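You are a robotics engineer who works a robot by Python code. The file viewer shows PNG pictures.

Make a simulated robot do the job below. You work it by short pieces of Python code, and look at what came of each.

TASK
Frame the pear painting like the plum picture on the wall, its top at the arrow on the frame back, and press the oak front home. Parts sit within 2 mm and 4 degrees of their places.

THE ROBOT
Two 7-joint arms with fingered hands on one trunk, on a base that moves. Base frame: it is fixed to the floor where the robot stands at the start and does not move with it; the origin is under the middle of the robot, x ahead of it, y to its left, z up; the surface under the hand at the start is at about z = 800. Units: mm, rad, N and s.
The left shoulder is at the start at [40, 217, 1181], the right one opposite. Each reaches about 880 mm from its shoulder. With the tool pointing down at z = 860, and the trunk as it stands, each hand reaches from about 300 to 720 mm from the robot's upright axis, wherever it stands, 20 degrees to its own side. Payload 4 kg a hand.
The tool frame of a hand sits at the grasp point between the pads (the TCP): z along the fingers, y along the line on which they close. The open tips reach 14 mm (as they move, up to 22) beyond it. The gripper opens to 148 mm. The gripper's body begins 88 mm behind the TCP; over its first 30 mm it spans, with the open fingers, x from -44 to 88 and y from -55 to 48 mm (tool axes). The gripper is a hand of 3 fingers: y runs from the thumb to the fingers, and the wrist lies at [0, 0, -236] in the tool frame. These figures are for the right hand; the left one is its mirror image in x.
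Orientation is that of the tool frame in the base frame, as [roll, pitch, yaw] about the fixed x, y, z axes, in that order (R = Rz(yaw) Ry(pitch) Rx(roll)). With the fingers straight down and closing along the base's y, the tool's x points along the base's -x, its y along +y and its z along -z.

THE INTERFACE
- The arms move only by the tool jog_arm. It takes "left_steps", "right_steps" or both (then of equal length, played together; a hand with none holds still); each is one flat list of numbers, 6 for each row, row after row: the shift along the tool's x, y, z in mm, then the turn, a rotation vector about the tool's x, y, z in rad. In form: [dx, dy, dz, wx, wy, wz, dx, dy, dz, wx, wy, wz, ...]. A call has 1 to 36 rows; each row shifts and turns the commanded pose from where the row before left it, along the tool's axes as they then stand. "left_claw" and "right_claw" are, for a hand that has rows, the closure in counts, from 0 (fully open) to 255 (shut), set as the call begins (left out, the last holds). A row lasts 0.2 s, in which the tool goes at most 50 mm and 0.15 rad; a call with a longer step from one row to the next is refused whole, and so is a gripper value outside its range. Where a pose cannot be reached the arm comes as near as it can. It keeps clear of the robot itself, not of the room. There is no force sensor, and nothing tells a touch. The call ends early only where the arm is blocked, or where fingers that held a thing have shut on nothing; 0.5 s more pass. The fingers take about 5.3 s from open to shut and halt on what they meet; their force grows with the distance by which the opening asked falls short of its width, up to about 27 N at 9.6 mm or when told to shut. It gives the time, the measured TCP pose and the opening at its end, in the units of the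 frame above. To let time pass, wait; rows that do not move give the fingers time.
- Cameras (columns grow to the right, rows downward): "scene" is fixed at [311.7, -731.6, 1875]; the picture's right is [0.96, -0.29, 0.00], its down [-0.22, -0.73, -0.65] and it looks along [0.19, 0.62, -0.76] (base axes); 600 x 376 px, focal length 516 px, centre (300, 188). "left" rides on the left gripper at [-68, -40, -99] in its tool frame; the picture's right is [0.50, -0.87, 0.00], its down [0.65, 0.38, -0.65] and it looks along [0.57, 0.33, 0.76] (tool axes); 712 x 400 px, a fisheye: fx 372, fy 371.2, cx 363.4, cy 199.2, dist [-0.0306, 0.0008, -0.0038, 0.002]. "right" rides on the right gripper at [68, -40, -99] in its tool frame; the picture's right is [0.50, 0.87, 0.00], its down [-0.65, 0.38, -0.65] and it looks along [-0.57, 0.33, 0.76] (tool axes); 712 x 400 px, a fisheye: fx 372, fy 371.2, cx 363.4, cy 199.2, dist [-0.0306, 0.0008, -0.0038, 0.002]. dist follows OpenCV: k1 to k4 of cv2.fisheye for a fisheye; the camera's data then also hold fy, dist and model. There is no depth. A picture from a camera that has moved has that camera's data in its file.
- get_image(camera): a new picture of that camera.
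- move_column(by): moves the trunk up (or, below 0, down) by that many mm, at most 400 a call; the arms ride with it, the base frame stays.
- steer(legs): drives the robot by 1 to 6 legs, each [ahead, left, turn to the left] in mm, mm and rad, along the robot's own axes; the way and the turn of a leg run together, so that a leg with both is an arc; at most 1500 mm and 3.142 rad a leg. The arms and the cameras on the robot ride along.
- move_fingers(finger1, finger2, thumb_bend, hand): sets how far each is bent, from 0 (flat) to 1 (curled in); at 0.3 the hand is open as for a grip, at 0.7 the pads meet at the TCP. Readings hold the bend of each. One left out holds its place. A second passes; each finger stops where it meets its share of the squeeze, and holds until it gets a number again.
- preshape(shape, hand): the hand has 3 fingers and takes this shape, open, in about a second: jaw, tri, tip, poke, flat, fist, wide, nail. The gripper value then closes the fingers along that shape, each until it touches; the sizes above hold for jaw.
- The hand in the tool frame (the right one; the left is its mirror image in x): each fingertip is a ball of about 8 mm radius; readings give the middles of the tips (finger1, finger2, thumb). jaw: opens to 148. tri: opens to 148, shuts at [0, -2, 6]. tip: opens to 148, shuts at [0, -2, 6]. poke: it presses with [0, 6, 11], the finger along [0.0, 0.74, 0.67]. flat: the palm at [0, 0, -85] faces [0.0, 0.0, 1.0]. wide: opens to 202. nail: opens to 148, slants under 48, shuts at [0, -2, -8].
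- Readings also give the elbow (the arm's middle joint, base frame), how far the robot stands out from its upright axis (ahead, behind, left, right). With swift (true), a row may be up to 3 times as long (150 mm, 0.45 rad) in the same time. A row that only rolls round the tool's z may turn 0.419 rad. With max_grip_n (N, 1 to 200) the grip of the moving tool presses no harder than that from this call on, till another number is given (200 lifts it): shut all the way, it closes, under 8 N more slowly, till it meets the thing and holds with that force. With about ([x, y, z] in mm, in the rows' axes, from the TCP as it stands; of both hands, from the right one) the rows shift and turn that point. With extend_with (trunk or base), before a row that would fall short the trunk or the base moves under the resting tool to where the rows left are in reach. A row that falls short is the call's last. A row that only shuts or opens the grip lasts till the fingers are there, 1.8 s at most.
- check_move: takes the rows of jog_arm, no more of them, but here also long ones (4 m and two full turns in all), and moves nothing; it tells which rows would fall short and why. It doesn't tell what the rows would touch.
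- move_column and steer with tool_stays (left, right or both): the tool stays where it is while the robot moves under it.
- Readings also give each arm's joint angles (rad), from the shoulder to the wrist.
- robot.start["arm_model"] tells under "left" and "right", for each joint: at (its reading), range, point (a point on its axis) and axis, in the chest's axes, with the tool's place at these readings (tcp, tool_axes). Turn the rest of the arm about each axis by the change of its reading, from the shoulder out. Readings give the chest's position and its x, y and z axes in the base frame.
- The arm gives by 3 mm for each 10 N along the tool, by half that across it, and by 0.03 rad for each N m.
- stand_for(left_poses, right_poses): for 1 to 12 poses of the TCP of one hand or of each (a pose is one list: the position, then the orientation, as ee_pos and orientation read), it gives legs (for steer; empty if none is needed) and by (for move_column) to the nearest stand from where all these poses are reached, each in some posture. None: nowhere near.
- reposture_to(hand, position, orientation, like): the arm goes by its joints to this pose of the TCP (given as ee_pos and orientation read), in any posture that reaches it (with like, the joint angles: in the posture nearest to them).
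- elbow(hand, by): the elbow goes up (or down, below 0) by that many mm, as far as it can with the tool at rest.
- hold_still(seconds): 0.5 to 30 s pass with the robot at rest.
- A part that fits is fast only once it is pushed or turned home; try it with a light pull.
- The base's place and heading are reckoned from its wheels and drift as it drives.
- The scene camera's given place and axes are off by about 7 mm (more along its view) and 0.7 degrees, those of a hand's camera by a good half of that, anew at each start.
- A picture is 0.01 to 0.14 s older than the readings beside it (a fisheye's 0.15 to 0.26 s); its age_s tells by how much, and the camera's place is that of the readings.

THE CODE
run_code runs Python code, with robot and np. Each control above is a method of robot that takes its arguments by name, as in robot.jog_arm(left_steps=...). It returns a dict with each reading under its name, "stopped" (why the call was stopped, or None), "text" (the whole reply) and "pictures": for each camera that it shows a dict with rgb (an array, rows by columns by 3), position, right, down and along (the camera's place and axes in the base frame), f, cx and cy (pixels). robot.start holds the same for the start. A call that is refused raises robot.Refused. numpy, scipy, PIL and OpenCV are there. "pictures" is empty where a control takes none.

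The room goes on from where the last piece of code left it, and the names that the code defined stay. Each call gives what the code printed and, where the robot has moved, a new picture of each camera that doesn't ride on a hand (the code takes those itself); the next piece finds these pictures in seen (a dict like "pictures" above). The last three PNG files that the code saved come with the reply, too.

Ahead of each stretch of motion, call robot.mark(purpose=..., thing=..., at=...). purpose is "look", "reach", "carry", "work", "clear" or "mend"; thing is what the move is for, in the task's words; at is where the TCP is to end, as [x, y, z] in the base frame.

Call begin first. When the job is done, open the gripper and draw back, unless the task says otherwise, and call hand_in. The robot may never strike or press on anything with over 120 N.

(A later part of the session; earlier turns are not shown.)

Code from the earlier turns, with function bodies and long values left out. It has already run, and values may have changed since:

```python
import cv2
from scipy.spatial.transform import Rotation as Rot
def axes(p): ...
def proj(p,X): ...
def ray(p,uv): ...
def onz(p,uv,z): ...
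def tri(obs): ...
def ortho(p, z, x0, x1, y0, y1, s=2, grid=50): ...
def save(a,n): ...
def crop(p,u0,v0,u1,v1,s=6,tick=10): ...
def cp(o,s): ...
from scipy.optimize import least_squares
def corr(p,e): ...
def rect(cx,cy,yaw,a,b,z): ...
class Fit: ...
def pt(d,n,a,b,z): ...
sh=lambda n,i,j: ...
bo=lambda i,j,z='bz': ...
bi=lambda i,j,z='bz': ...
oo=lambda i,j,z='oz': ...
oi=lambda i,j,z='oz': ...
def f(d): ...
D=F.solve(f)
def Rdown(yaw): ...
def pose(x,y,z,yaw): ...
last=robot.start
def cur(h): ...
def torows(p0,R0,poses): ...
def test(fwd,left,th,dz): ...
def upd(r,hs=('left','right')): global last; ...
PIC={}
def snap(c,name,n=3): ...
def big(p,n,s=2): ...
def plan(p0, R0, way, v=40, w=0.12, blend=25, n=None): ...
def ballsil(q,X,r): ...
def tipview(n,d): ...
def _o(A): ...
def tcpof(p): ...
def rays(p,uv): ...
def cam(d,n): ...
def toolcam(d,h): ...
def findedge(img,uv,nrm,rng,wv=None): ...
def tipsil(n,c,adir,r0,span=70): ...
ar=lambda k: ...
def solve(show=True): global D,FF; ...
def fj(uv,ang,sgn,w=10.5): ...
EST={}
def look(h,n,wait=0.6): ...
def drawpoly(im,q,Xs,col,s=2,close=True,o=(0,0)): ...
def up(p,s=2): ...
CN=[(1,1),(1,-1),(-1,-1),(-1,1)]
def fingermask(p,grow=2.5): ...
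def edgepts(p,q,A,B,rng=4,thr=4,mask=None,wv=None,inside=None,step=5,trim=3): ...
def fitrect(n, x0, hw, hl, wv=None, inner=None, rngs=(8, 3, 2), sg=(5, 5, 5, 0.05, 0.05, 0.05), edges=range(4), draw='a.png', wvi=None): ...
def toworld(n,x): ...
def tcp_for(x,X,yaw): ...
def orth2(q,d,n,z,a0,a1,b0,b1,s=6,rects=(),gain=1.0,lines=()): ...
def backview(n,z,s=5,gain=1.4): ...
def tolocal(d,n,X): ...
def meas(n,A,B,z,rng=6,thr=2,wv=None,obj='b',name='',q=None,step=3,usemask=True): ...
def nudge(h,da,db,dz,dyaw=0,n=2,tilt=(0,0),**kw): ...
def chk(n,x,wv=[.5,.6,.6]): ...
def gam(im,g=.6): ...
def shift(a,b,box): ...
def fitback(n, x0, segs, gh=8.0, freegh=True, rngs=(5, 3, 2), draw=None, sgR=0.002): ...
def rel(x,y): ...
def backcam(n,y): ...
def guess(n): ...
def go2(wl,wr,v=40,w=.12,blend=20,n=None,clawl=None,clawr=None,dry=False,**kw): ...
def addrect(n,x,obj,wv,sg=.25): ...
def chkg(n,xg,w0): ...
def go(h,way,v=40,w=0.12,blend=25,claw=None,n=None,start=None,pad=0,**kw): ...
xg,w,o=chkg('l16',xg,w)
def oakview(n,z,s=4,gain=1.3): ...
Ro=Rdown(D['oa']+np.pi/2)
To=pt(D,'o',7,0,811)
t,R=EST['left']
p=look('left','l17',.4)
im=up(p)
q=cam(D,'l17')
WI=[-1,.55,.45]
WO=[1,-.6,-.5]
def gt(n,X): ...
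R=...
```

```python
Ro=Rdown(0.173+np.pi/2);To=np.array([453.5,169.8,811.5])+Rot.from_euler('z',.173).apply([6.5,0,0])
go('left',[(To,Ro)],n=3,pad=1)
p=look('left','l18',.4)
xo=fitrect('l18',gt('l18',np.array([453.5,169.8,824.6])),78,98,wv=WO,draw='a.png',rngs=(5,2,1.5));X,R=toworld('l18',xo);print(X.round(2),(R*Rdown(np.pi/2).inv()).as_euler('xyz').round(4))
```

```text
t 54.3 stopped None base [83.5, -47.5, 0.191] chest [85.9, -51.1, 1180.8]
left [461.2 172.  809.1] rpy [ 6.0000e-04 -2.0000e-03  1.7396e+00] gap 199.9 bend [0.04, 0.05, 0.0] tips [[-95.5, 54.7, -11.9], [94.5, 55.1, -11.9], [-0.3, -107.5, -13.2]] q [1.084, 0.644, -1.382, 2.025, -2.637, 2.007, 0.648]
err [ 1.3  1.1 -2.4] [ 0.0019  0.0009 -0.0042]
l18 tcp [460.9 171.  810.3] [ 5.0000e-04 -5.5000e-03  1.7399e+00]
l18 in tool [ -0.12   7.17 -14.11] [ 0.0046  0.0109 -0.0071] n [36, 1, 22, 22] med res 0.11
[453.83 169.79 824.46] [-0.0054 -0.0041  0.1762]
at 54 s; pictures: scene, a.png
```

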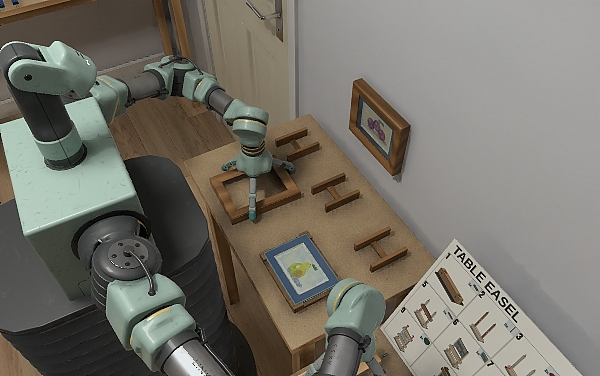

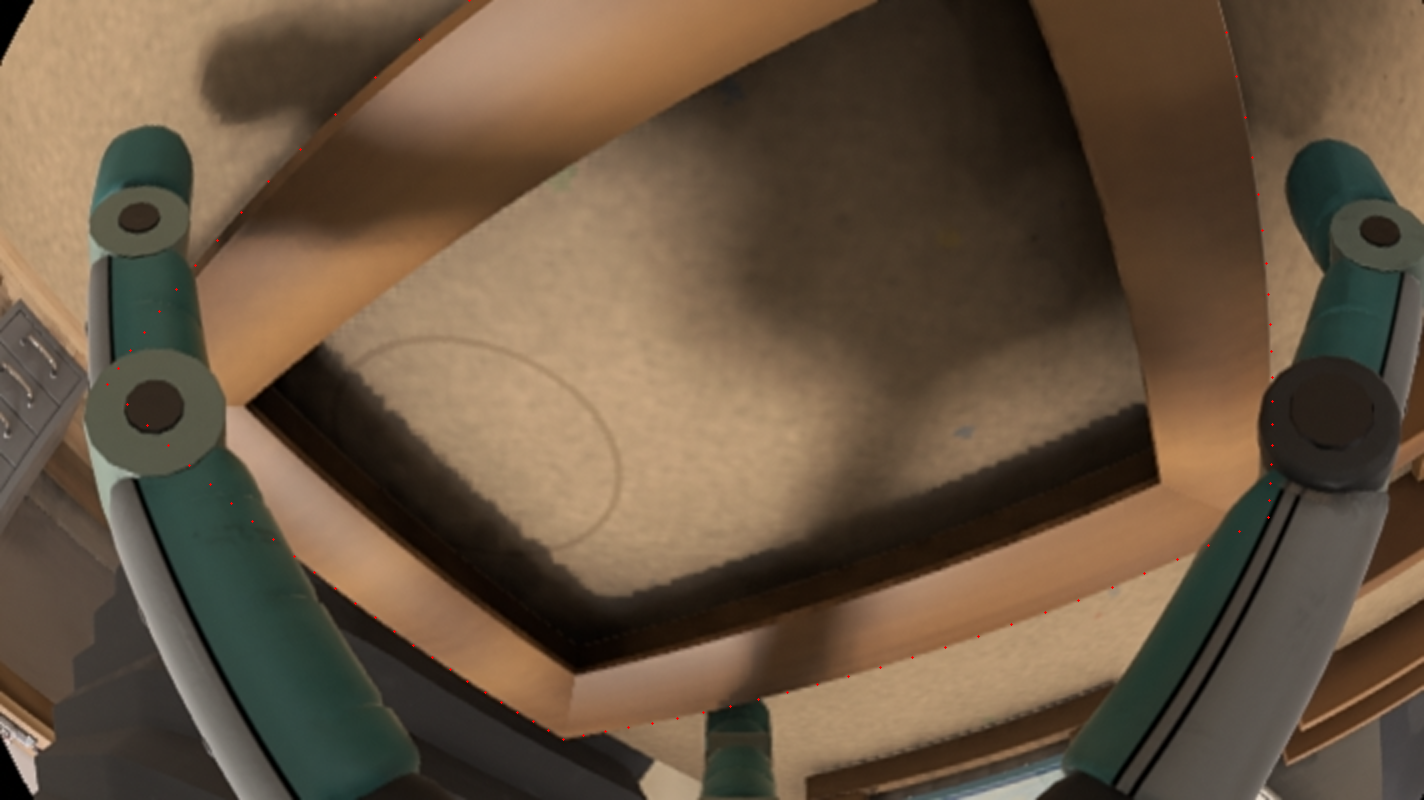

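```python
upd(robot.jog_arm(left_steps=[0]*6,left_claw=38,max_grip_n=14),['left'])
p=look('left','l19',.4);xo=fitrect('l19',xo,78,98,wv=WO,draw='b.png',rngs=(8,3,1.5))
assert 172<last['left_finger_gap']<195
robot.mark(purpose='carry',thing='oak front',at=pt(D,'b',0,-6,816).tolist())
t,R=EST['left']
go('left',[(t+[0,0,9],R)],n=3,pad=1)
p=look('left','l20',.5);xo=fitrect('l20',xo,78,98,wv=WO,draw='a.png',rngs=(8,3,1.5));X,R=toworld('l20',xo);print(X.round(2),(R*Rdown(np.pi/2).inv()).as_euler('xyz').round(4))
```

```text
t 55.2 stopped None base [83.5, -47.5, 0.191] chest [86.0, -51.3, 1180.8]
left [461.4 170.5 810.9] rpy [ 0.0026 -0.002   1.7416] gap 189.1 bend [0.13, 0.13, 0.08] tips [[-88.9, 50.1, -7.2], [87.9, 50.1, -7.1], [0.3, -98.8, -6.3]] q [1.086, 0.644, -1.381, 2.023, -2.634, 2.009, 0.648]
l19 tcp [461.5 172.1 810.9] [ 0.0026 -0.0045  1.7407]
l19 in tool [ -0.58   7.28 -14.44] [ 0.002   0.0122 -0.0047] n [36, 3, 22, 18] med res 0.1
t 56.7 stopped None base [83.4, -47.5, 0.191] chest [85.9, -51.0, 1180.8]
left [460.8 171.9 818.2] rpy [ 0.0036 -0.004   1.7396] gap 187.2 bend [0.15, 0.15, 0.12] tips [[-86.5, 49.6, -4.6], [86.7, 48.8, -5.2], [0.0, -95.2, -4.0]] q [1.1, 0.646, -1.379, 2.035, -2.625, 2.025, 0.648]
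err [-0.7 -0.2 -1.7] [-0.0007  0.0009 -0.0011]
l20 tcp [459.6 171.2 818.9] [ 0.0023 -0.0048  1.7392]
l20 in tool [ -0.78   9.92 -10.06] [0.0243 0.0014 0.0041] n [22, 19, 20] med res 0.07
[449.7  170.24 828.95] [ 0.0034 -0.022   0.1642]
at 57 s; pictures: scene, b.png, a.png
```

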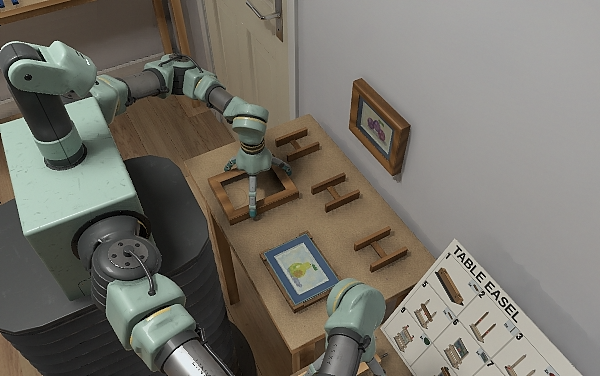

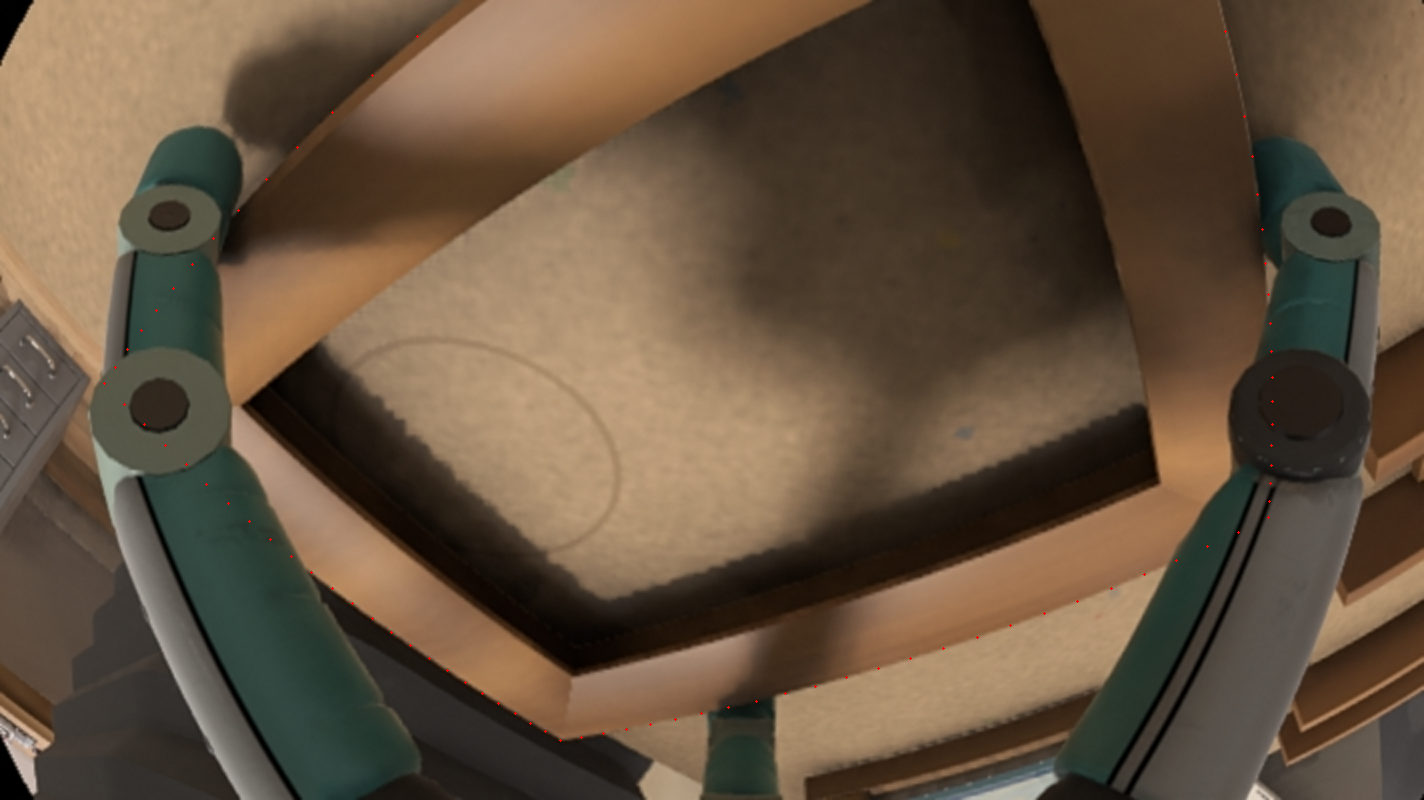

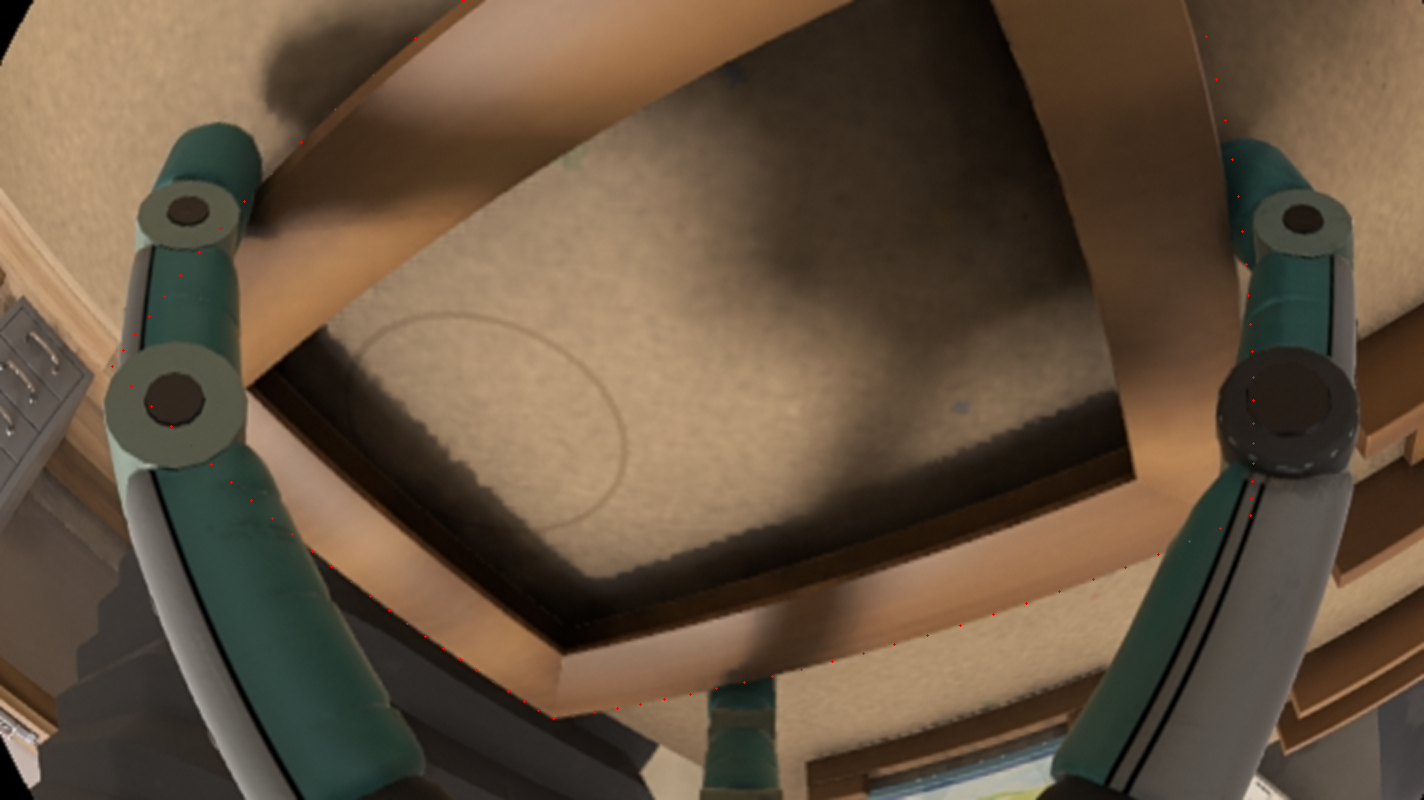

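```python
# oak edges in tool-like axes; origin: middle, at the height of the lip's top inner edge; z down
OM=dict(hi=53.8,ht=78.,zt=-5.5,hw=80.,zw=-3.)
def oakedges(m):
    hi,ht,zt,hw,zw=[m[k] for k in('hi','ht','zt','hw','zw')]
    return [('i-x',[-hi,-hi-18,0],[-hi,hi+18,0],WI),('i-y',[-hi+2,-hi-20,0],[hi-2,-hi-20,0],WI),
            ('i+x',[hi,-hi-18,0],[hi,hi+18,0],[.15,0,-1]),('i+y',[-hi+2,hi+20,0],[hi-2,hi+20,0],[.15,0,-1]),
            ('t+x',[ht,-ht-18,zt],[ht,ht+18,zt],None),('t+y',[-ht+2,ht+20,zt],[ht-2,ht+20,zt],None),
            ('w-x',[-hw,-hw-18,zw],[-hw,hw+18,zw],[.5,-.4,-.8])]
def oakpts(n,x,m,rng):
    p=PIC[n];q=toolcam(D,p['cam']);mk=fingermask(p,1.5);R=Rot.from_rotvec(x[3:6]);E=[]
    for k,(nm,A,B,wv) in enumerate(oakedges(m)):
        e=edgepts(p,q,R.apply(A)+x[:3],R.apply(B)+x[:3],rng,2.5,mk,wv,R.apply([0,0,A[2]])+x[:3])
        if len(e)>3:E.append((k,nm,e,rays(p,e)))
    return E
def oakres(n,x,m,E):
    q=toolcam(D,PIC[n]['cam']);R=Rot.from_rotvec(x[3:6]);ed=oakedges(m);r=[]
    for k,nm,e,ry in E:
        nn=axes(q)@np.cross(R.apply(ed[k][1])+x[:3]-q['position'],R.apply(ed[k][2])+x[:3]-q['position']);r.append(ry@nn/np.linalg.norm(nn)*372)
    return r
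def fitoak(n,x0,rngs=(12,5,2.5),draw=None):
    x=np.array(x0,float);sg=np.array([5,5,5,.05,.05,.05])
    for rng in rngs:
        E=oakpts(n,x,OM,rng);x=least_squares(lambda y:np.concatenate(oakres(n,y,OM,E)+[(y-x0)/sg]),x,loss='soft_l1',f_scale=.5,x_scale=sg).x
    print(n,'oak in tool',x[:3].round(2),x[3:].round(4),[(e[1],len(r),float(np.median(r).round(2))) for e,r in zip(E,oakres(n,x,OM,E))])
    X,R=toworld(n,x);print('   world',X.round(2),(R*Rdown(0).inv()).as_euler('xyz').round(4))
    if draw:
        im=up(PIC[n])
        for e in E:
            for a in (e[2]+.5)*2: cv2.circle(im,(int(a[0]),int(a[1])),1,(0,255,255),-1)
        save(im,draw)
    return x
XO={'l17':fitoak('l17',[.5,7,18.5,0,0,0],(5,2.5)),'l18':fitoak('l18',[0,7.2,-8.7,0,0,0],(5,2.5),draw='b.png')}
XO['l20']=fitoak('l20',[0,11,-3,0,0,0],draw='a.png')
# refine the profile with the two pictures in which the front lay flat on the table
ns=['l17','l18','l20'];ES={n:oakpts(n,XO[n],OM,2.5) for n in ns};ks=list(OM)
def ff(y):
    m=dict(zip(ks,y[:5]));r=[(y[:5]-[53.8,78,-5.5,80,-3])/[.6,.6,1.5,.3,1]]
    for i,n in enumerate(ns):
        x=y[5+6*i:11+6*i];r+=oakres(n,x,m,ES[n])
        if n!='l20':
            X,R=toworld(n,x);r.append(R.apply([0,0,1])[:2]/.003);r.append([(X[2]-819.3)/1.])
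    return np.concatenate(r)
o=least_squares(ff,np.concatenate([[OM[k] for k in ks]]+[XO[n] for n in ns]),loss='soft_l1',f_scale=.7,x_scale='jac')
OM=dict(zip(ks,o.x[:5]));print(OM,np.sqrt(np.diag(np.linalg.inv(o.jac.T@o.jac)))[:8].round(2))
for n in ns: XO[n]=fitoak(n,XO[n],(2.5,2))
```

```text
l17 oak in tool [ 1.88  6.99 18.94] [ 0.007  -0.0058 -0.0016] [('i-x', 50, 0.19), ('i-y', 36, -0.04), ('i+x', 50, -0.46), ('i+y', 37, 0.25), ('t+x', 65, 0.34), ('t+y', 38, -0.21), ('w-x', 33, -0.21)]
   world [453.54 168.45 818.79] [-3.300e-03 -6.000e-04  1.744e+00]
l18 oak in tool [ 1.55  7.58 -8.67] [ 0.0055  0.0009 -0.0028] [('i-x', 59, -0.01), ('i-y', 43, 0.02), ('i+x', 54, -0.38), ('i+y', 37, 0.08), ('t+x', 51, 0.5), ('t+y', 23, -0.05), ('w-x', 27, -0.67)]
   world [453.7  168.11 819.01] [-0.0049 -0.0046  1.7427]
l20 oak in tool [ 0.71 11.84 -3.94] [0.0297 0.0001 0.001 ] [('i-x', 54, 0.06), ('i-y', 41, 0.06), ('i+x', 54, -0.38), ('i+y', 29, -0.03), ('t+x', 47, 0.47), ('t+y', 20, -0.1), ('w-x', 16, 0.31)]
   world [448.04 168.47 822.83] [-0.0274 -0.0047  1.7382]
{'hi': np.float64(53.84484294840554), 'ht': np.float64(78.11416989422484), 'zt': np.float64(-4.99836278036491), 'hw': np.float64(79.95987140267998), 'zw': np.float64(-3.4260752046288534)} [0.17 0.49 0.34 0.23 1.22 0.22 0.13 0.32]
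l17 oak in tool [ 1.91  7.02 18.88] [ 0.006  -0.0035 -0.0006] [('i-x', 50, 0.14), ('i-y', 36, -0.0), ('i+x', 50, -0.08), ('i+y', 37, -0.03), ('t+x', 65, 0.09), ('t+y', 39, 0.1), ('w-x', 32, -0.2)]
   world [453.51 168.41 818.86] [-2.300e-03  1.700e-03  1.743e+00]
l18 oak in tool [ 1.64  7.55 -8.56] [ 0.003   0.0047 -0.0017] [('i-x', 58, -0.04), ('i-y', 44, 0.03), ('i+x', 55, -0.05), ('i+y', 38, -0.09), ('t+x', 52, 0.1), ('t+y', 23, 0.18), ('w-x', 26, -0.44)]
   world [453.74 168.02 818.9 ] [-2.5000e-03 -8.0000e-04  1.7416e+00]
l20 oak in tool [ 0.82 11.82 -3.77] [0.0272 0.0049 0.0021] [('i-x', 54, -0.03), ('i-y', 41, 0.04), ('i+x', 54, -0.03), ('i+y', 29, -0.13), ('t+x', 48, 0.07), ('t+y', 21, 0.12), ('w-x', 15, 1.02)]
   world [448.08 168.37 822.65] [-2.490e-02  1.000e-04  1.737e+00]
at 57 s; pictures: b.png, a.png
```

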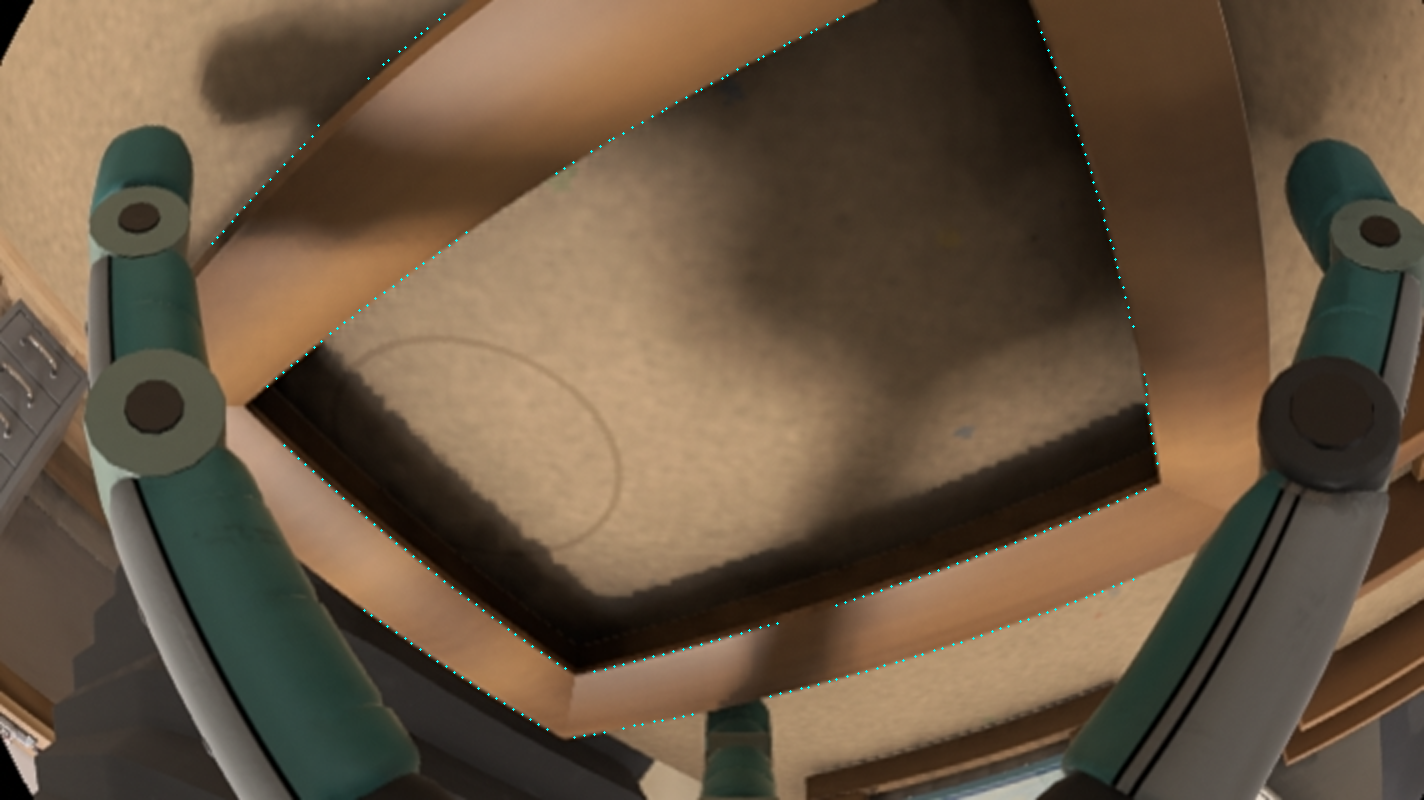

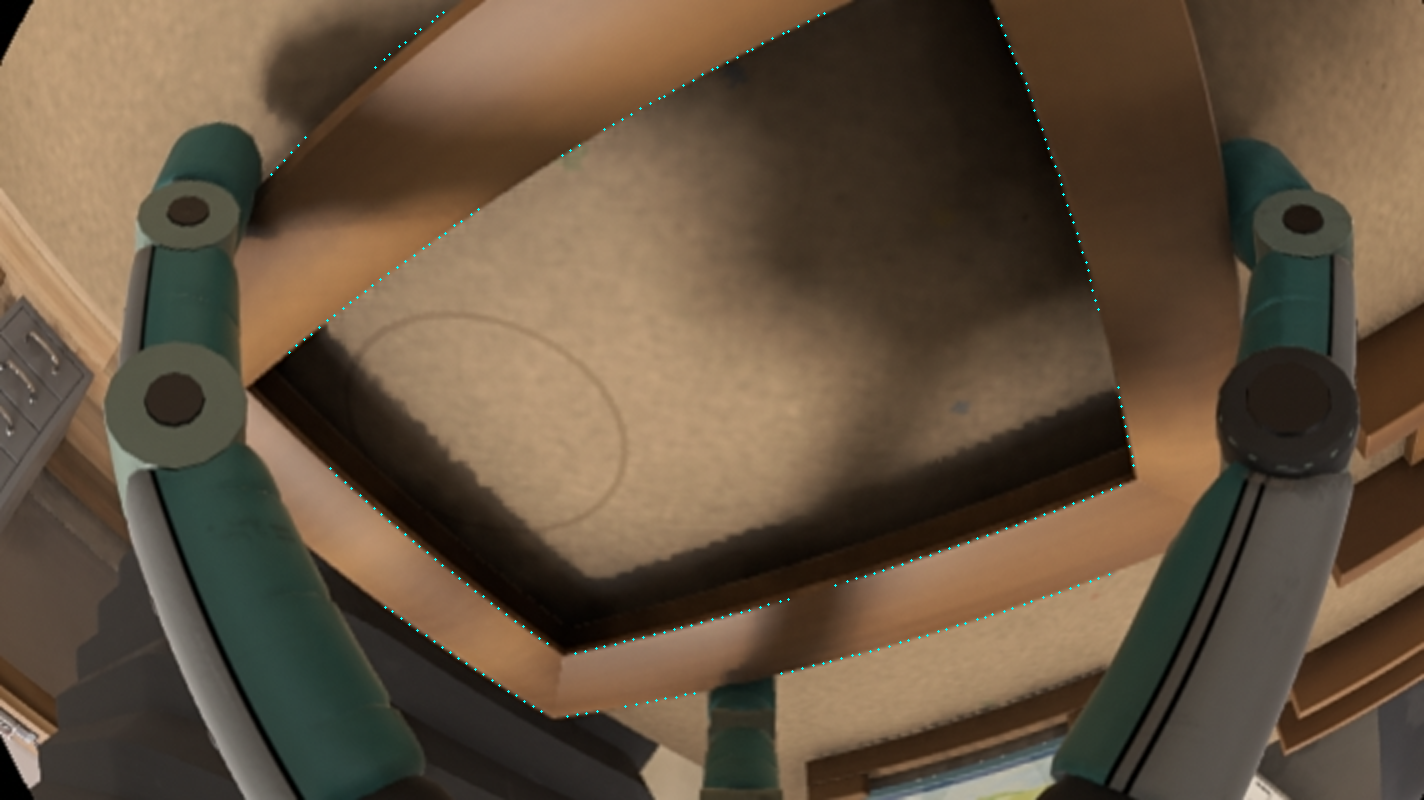

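```python
t,R=EST['left']
go('left',[(t+[0,-2,9],R)],n=2,pad=1)
p=look('left','l21',.5);XO['l21']=fitoak('l21',XO['l20'],draw='a.png')
```

```text
t 57.7 stopped None base [83.5, -47.5, 0.191] chest [86.0, -51.0, 1180.8]
left [459.  168.7 826.5] rpy [ 6.0000e-04 -4.0000e-03  1.7386e+00] gap 181.3 bend [0.15, 0.15, 0.1] tips [[-85.7, 49.3, -3.4], [85.5, 49.1, -4.2], [0.0, -95.2, -4.0]] q [1.117, 0.644, -1.377, 2.053, -2.618, 2.042, 0.656]
err [-0.6 -0.5 -1.4] [-0.0005 -0.0018 -0.0006]
l21 tcp [459.  168.7 825.9] [ 5.0000e-04 -3.8000e-03  1.7405e+00]
l21 oak in tool [ 0.94 12.11 -2.49] [0.044  0.0124 0.0006] [('i-x', 49, -0.02), ('i-y', 40, 0.01), ('i+x', 54, -0.04), ('i+y', 31, -0.08), ('t+x', 48, 0.06), ('t+y', 21, 0.15), ('w-x', 14, -0.54)]
   world [447.2  165.69 828.35] [-0.0435  0.0086  1.7396]
at 58 s; pictures: scene, a.png
```

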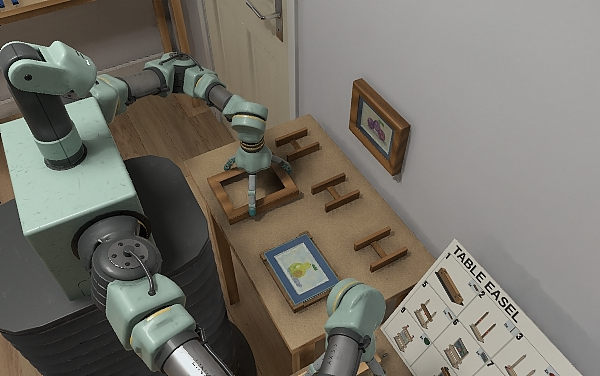

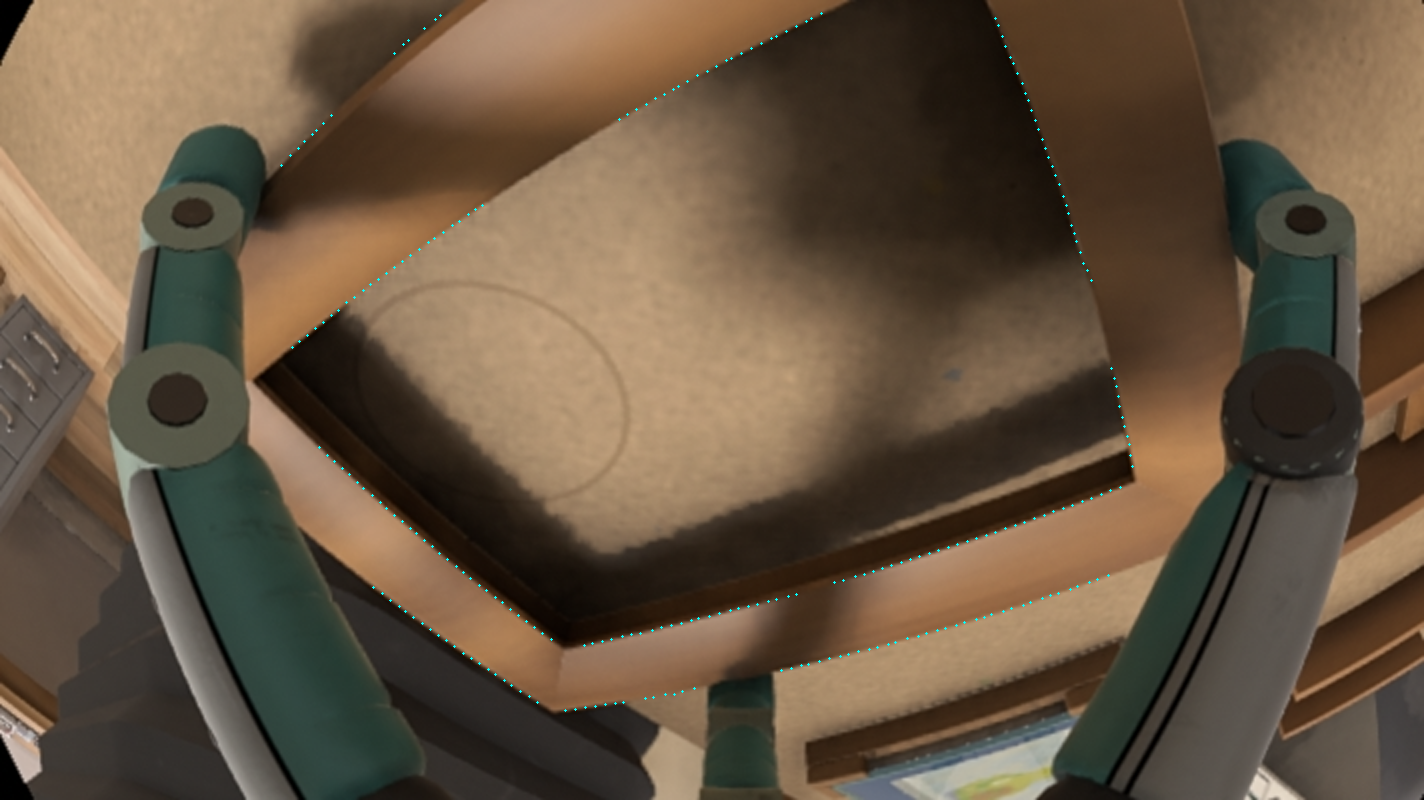

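```python
upd(robot.hold_still(seconds=.5),['left'])
p=look('left','l22',0);XO['l22']=fitoak('l22',XO['l21'],draw='a.png')
```

```text
t 58.2 stopped None base [83.5, -47.5, 0.191] chest [86.0, -51.0, 1180.8]
left [459.  168.8 826.6] rpy [ 6.0000e-04 -4.0000e-03  1.7386e+00] gap 181.3 bend [0.16, 0.15, 0.1] tips [[-85.7, 49.3, -3.4], [85.5, 49.1, -4.2], [0.0, -95.2, -4.0]] q [1.117, 0.644, -1.377, 2.053, -2.618, 2.042, 0.656]
l22 tcp [459.  168.8 825.9] [ 5.0000e-04 -4.0000e-03  1.7405e+00]
l22 oak in tool [ 0.84 12.21 -2.16] [0.0475 0.0143 0.0002] [('i-x', 49, 0.02), ('i-y', 39, -0.08), ('i+x', 53, -0.05), ('i+y', 32, -0.05), ('t+x', 49, 0.06), ('t+y', 21, 0.13), ('w-x', 13, -0.55)]
   world [447.08 165.89 828.11] [-0.0469  0.0103  1.74  ]
at 58 s; pictures: scene, a.png
```

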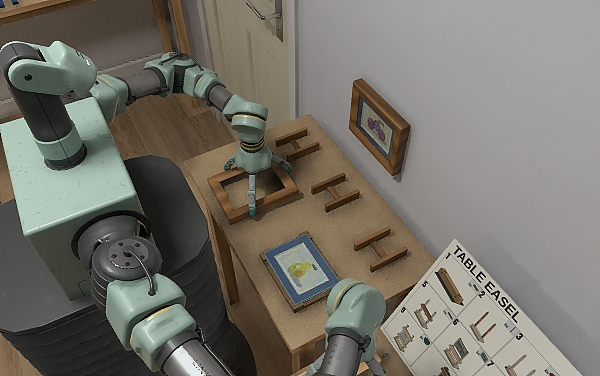

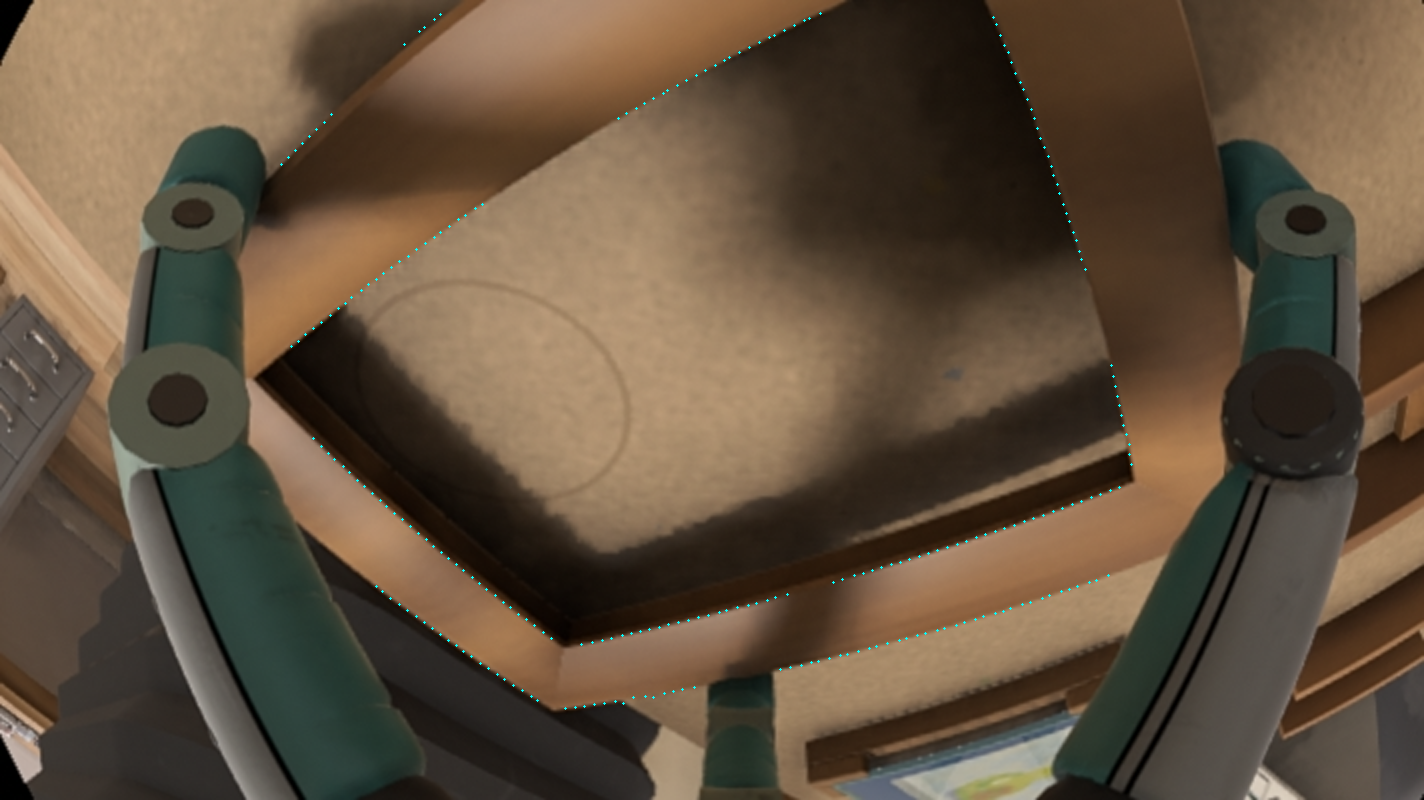

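```python
x=XO['l22'];X,R=toworld('l22',x)
T,R=tcp_for(x,[X[0],X[1],818.6],1.741)
robot.mark(purpose='mend',thing='oak front',at=T.tolist())
go('left',[(T,R)],n=2)
upd(robot.move_fingers(finger1=.06,finger2=.06,thumb_bend=.11,hand='left'),['left'])
p=look('left','l23',.4);XO['l23']=fitoak('l23',XO['l22'],draw='a.png')
```

```text
t 59.3 stopped None base [83.5, -47.5, 0.191] chest [86.0, -51.1, 1180.8]
left [460.4 167.4 818. ] rpy [ 0.0466 -0.013   1.7466] gap 181.2 bend [0.16, 0.16, 0.1] tips [[-85.7, 49.3, -3.4], [85.5, 49.1, -4.2], [0.0, -95.2, -4.0]] q [1.112, 0.625, -1.384, 1.997, -2.59, 2.044, 0.632]
err [ 1.6 -1.4  2.1] [-0.0012 -0.0011  0.0057]
t 60.4 stopped None base [83.5, -47.5, 0.191] chest [85.9, -51.1, 1180.8]
left [459.9 168.4 818.4] rpy [ 0.0466 -0.013   1.7476] gap 168.5 bend [0.06, 0.06, 0.05] tips [[-93.6, 54.0, -9.1], [93.7, 54.0, -10.2], [0.0, -102.8, -7.7]] q [1.112, 0.627, -1.384, 1.997, -2.59, 2.042, 0.632]
l23 tcp [459.9 168.5 818.6] [ 0.0462 -0.0153  1.7463]
l23 oak in tool [ 0.81 13.12 -1.1 ] [ 0.0461  0.0148 -0.0014] [('i-x', 58, 0.12), ('i-y', 42, -0.04), ('i+x', 55, -0.07), ('i+y', 39, -0.0), ('t+x', 56, 0.11), ('t+y', 26, 0.16), ('w-x', 25, -0.5)]
   world [447.19 165.42 820.29] [ 0.0000e+00 -5.0000e-04  1.7481e+00]
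at 60 s; pictures: scene, a.png
```

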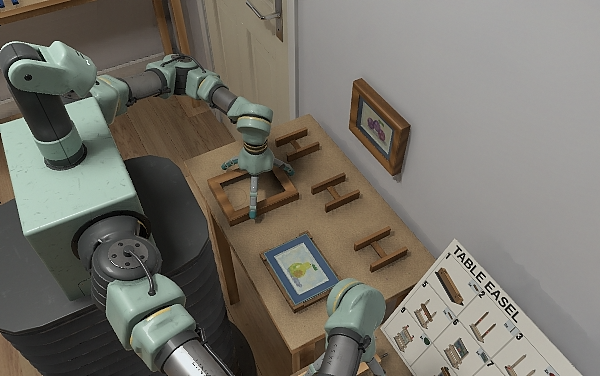

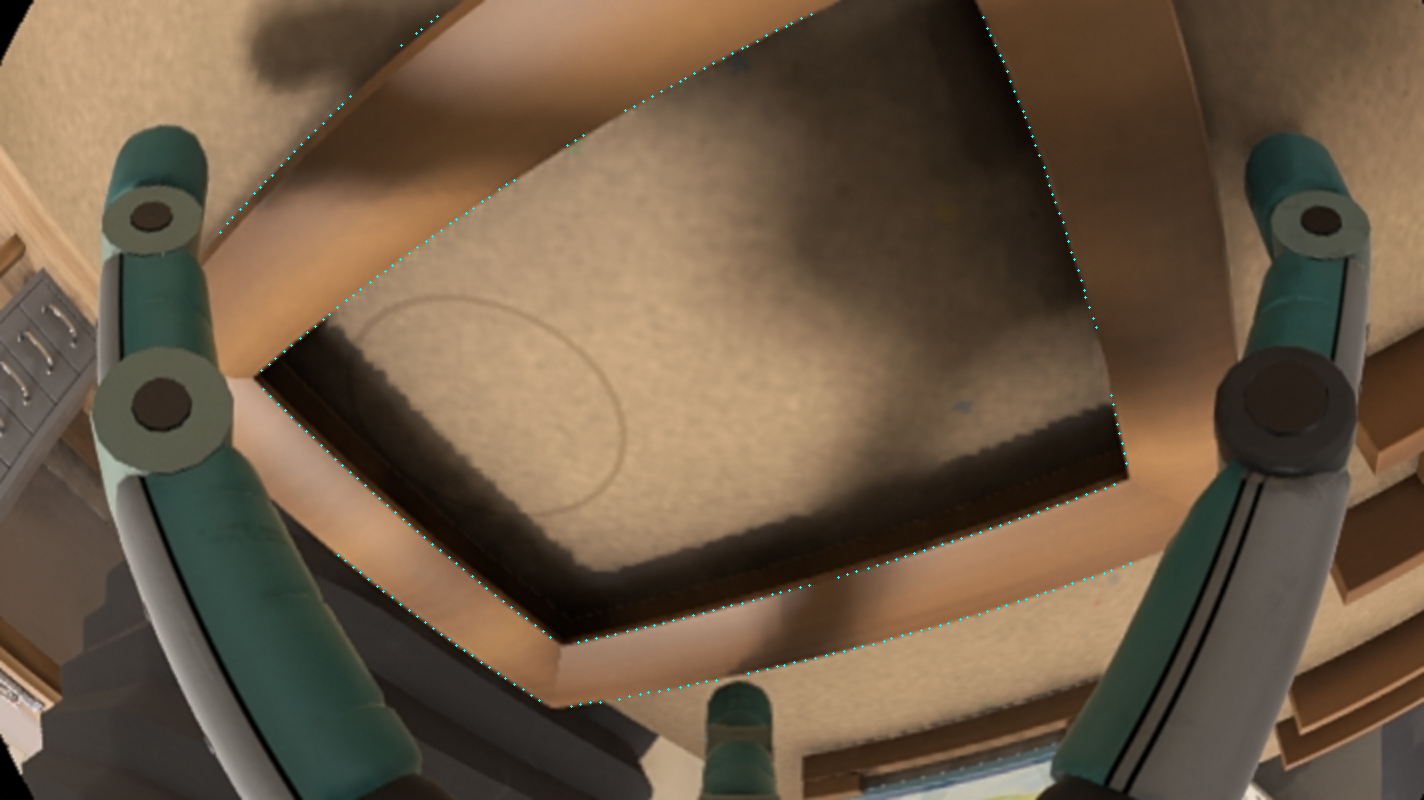

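```python
X,R=toworld('l23',XO['l23'])
T,R=tcp_for(np.array([.8,8.7,-10.,0,0,0]),X,1.748)
go('left',[(T,R)],n=2,max_grip_n=20)
upd(robot.move_fingers(finger1=.3,finger2=.3,hand='left'),['left'])
p=look('left','l24',.6);XO['l24']=fitoak('l24',[.8,7,-10,0,0,0],draw='a.png')
```

```text
t 61.3 stopped None base [83.5, -47.5, 0.191] chest [85.8, -51.0, 1180.8]
left [456.8 166.7 809.7] rpy [0.0046 0.006  1.7456] gap 168.5 bend [0.05, 0.06, 0.05] tips [[-93.6, 54.0, -9.1], [93.7, 54.0, -10.2], [0.0, -102.8, -7.7]] q [1.075, 0.648, -1.379, 2.04, -2.632, 2.004, 0.667]
err [ 1.2 -1.  -0.6] [-0.0067  0.0035 -0.0024]
t 62.4 stopped None base [83.4, -47.5, 0.191] chest [85.7, -51.6, 1180.8]
left [454.5 168.6 811.9] rpy [0.0046 0.006  1.7436] gap 163.4 bend [0.11, 0.11, 0.05] tips [[-89.7, 50.8, -6.1], [89.8, 50.0, -5.9], [0.0, -102.8, -7.7]] q [1.079, 0.648, -1.377, 2.042, -2.628, 2.005, 0.665]
l24 tcp [455.1 168.6 810.5] [0.0057 0.0054 1.7449]
l24 oak in tool [ 1.06  7.39 -8.13] [ 0.011  -0.0063 -0.0037] [('i-x', 54, -0.06), ('i-y', 41, 0.05), ('i+x', 55, -0.04), ('i+y', 31, -0.08), ('t+x', 49, 0.09), ('t+y', 21, 0.1), ('w-x', 18, 0.22)]
   world [448.   166.29 818.67] [-5.3000e-03 -9.0000e-04  1.7486e+00]
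at 62 s; pictures: scene, a.png
```

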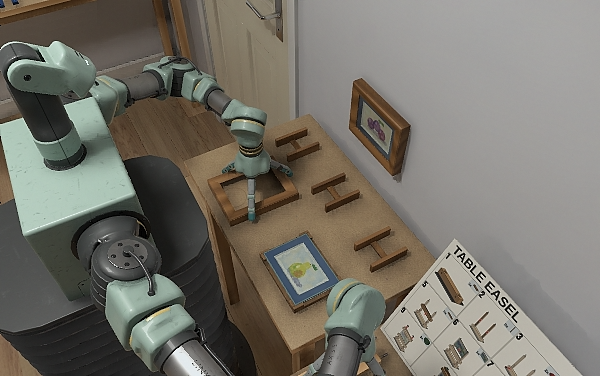

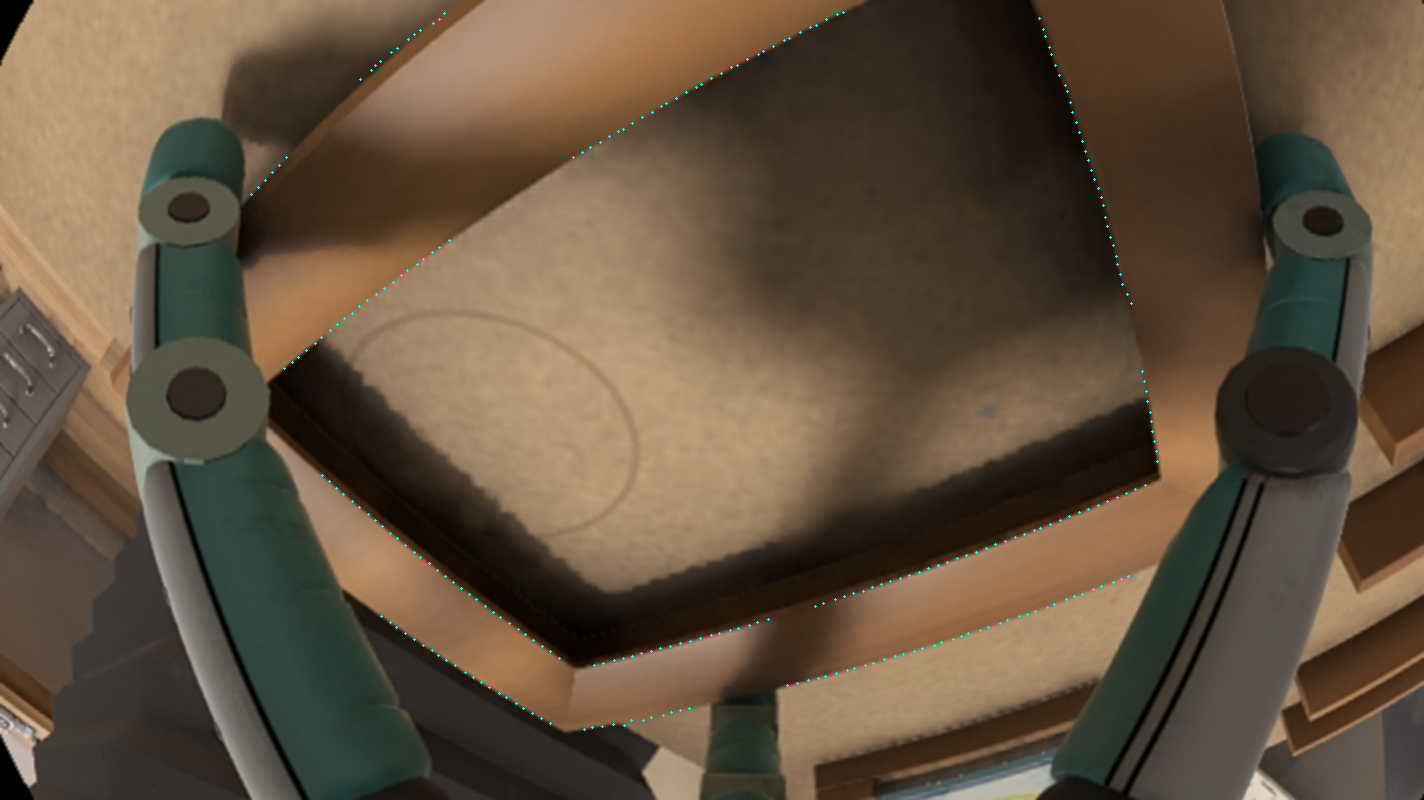

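```python
robot.mark(purpose='carry',thing='oak front',at=pt(D,'b',0,-6,816).tolist())
t,R=EST['left']
go('left',[(t+[0,0,12],R)],n=3,pad=1)
p=look('left','l25',.5);XO['l25']=fitoak('l25',XO['l24']+[0,-1,3,0,0,0],draw='a.png')
upd(robot.hold_still(seconds=.5),['left'])
p=look('left','l26',0);XO['l26']=fitoak('l26',XO['l25'],draw='a.png')
```

```text
t 63.6 stopped None base [83.5, -47.5, 0.191] chest [87.4, -51.6, 1180.3]
left [455.5 167.6 821.7] rpy [-1.6000e-03  2.0000e-03  1.7446e+00] gap 159.7 bend [0.14, 0.15, 0.05] tips [[-88.0, 48.3, -3.2], [86.4, 48.0, -3.2], [0.0, -102.2, -6.1]] q [1.1, 0.649, -1.377, 2.061, -2.625, 2.026, 0.672]
err [ 0.4 -1.  -0.8] [ 0.0046 -0.0066 -0.0003]
l25 tcp [456.3 167.8 820.1] [8.0000e-04 3.1000e-03 1.7469e+00]
l25 oak in tool [0.38 6.46 1.25] [ 0.0006 -0.0007 -0.0038] [('i-x', 50, 0.03), ('i-y', 39, 0.04), ('i+x', 53, -0.03), ('i+y', 35, -0.07), ('t+x', 51, 0.05), ('t+y', 24, 0.13), ('w-x', 14, -0.42)]
   world [450.04 166.31 818.9 ] [3.0000e-04 2.4000e-03 1.7507e+00]
t 64.1 stopped None base [83.5, -47.5, 0.191] chest [87.3, -51.6, 1180.3]
left [455.5 167.7 822. ] rpy [-1.6000e-03  3.0000e-03  1.7446e+00] gap 159.6 bend [0.14, 0.15, 0.05] tips [[-88.0, 48.3, -3.2], [85.5, 49.0, -2.8], [0.0, -102.2, -6.1]] q [1.1, 0.649, -1.377, 2.061, -2.625, 2.026, 0.672]
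l26 tcp [456.4 167.9 820.4] [9.0000e-04 3.8000e-03 1.7474e+00]
l26 oak in tool [0.31 6.46 1.79] [ 0.0008 -0.0014 -0.0038] [('i-x', 51, -0.03), ('i-y', 39, 0.04), ('i+x', 54, -0.06), ('i+y', 35, -0.13), ('t+x', 53, 0.09), ('t+y', 25, 0.13), ('w-x', 15, 0.8)]
   world [450.07 166.5  818.61] [1.0000e-04 2.3000e-03 1.7512e+00]
at 64 s; pictures: scene, a.png
```

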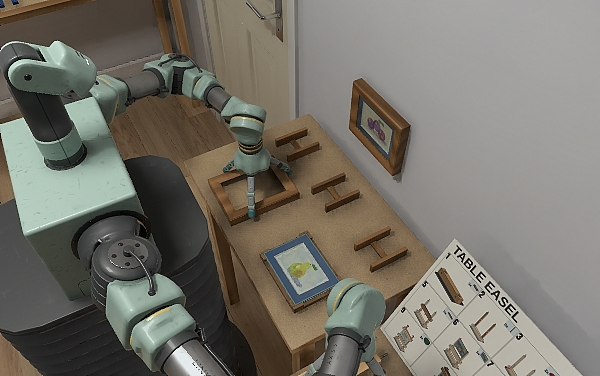

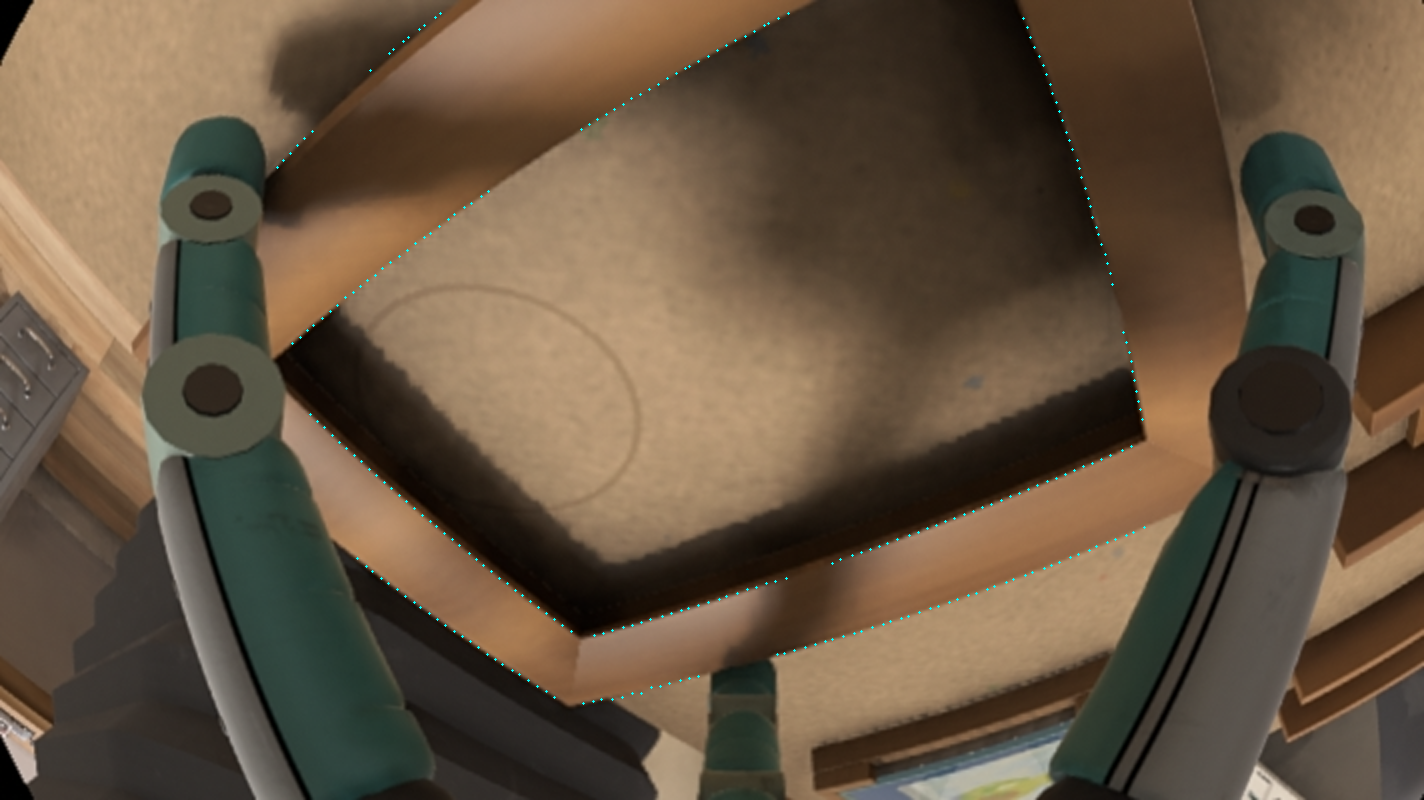

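```python
X,R=toworld('l26',XO['l26'])
T,Rw=tcp_for(np.array([0,0,10.,0,0,0]),X,1.749)
robot.mark(purpose='mend',thing='oak front',at=T.tolist())
t,R=EST['left']
go('left',[(t+[0,0,12],R),(T+[0,0,23],Rw)],n=4,blend=5,claw=8,max_grip_n=10)
upd(robot.move_fingers(finger1=.5,finger2=.5,thumb_bend=.43,hand='left'),['left'])
p=look('left','l27',.4);XO['l27']=fitoak('l27',[0,0,33,0,0,0],draw='a.png')
```

```text
t 65.5 stopped None base [83.5, -47.5, 0.191] chest [87.4, -51.6, 1180.3]
left [450.7 165.  851.7] rpy [-1.6000e-03  3.0000e-03  1.7446e+00] gap 197.3 bend [0.09, 0.08, 0.02] tips [[-92.3, 52.4, -9.1], [92.3, 53.4, -8.2], [0.1, -106.6, -11.2]] q [1.159, 0.654, -1.361, 2.119, -2.587, 2.087, 0.688]
err [ 0.6 -1.5  0.1] [-0.0027 -0.0021 -0.0044]
t 67.0 stopped None base [83.5, -47.5, 0.191] chest [87.4, -51.6, 1180.3]
left [450.7 165.  851.7] rpy [-1.6000e-03  3.0000e-03  1.7446e+00] gap 125.3 bend [0.32, 0.32, 0.24] tips [[-66.7, 38.9, 5.5], [67.7, 39.2, 5.0], [0.0, -83.8, 3.9]] q [1.159, 0.654, -1.361, 2.119, -2.587, 2.087, 0.688]
l27 tcp [450.2 166.3 852.1] [-0.0028  0.0018  1.7454]
l27 oak in tool [-1.12  0.43 32.87] [ 0.0004 -0.0005 -0.0053] [('i-x', 33, 0.14), ('i-y', 31, -0.01), ('i+x', 48, -0.09), ('i+y', 29, -0.01), ('t+x', 53, 0.13), ('t+y', 24, 0.11), ('w-x', 20, -0.33)]
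   world [449.63 167.33 819.24] [-3.2000e-03  1.3000e-03  1.7507e+00]
at 67 s; pictures: scene, a.png
```

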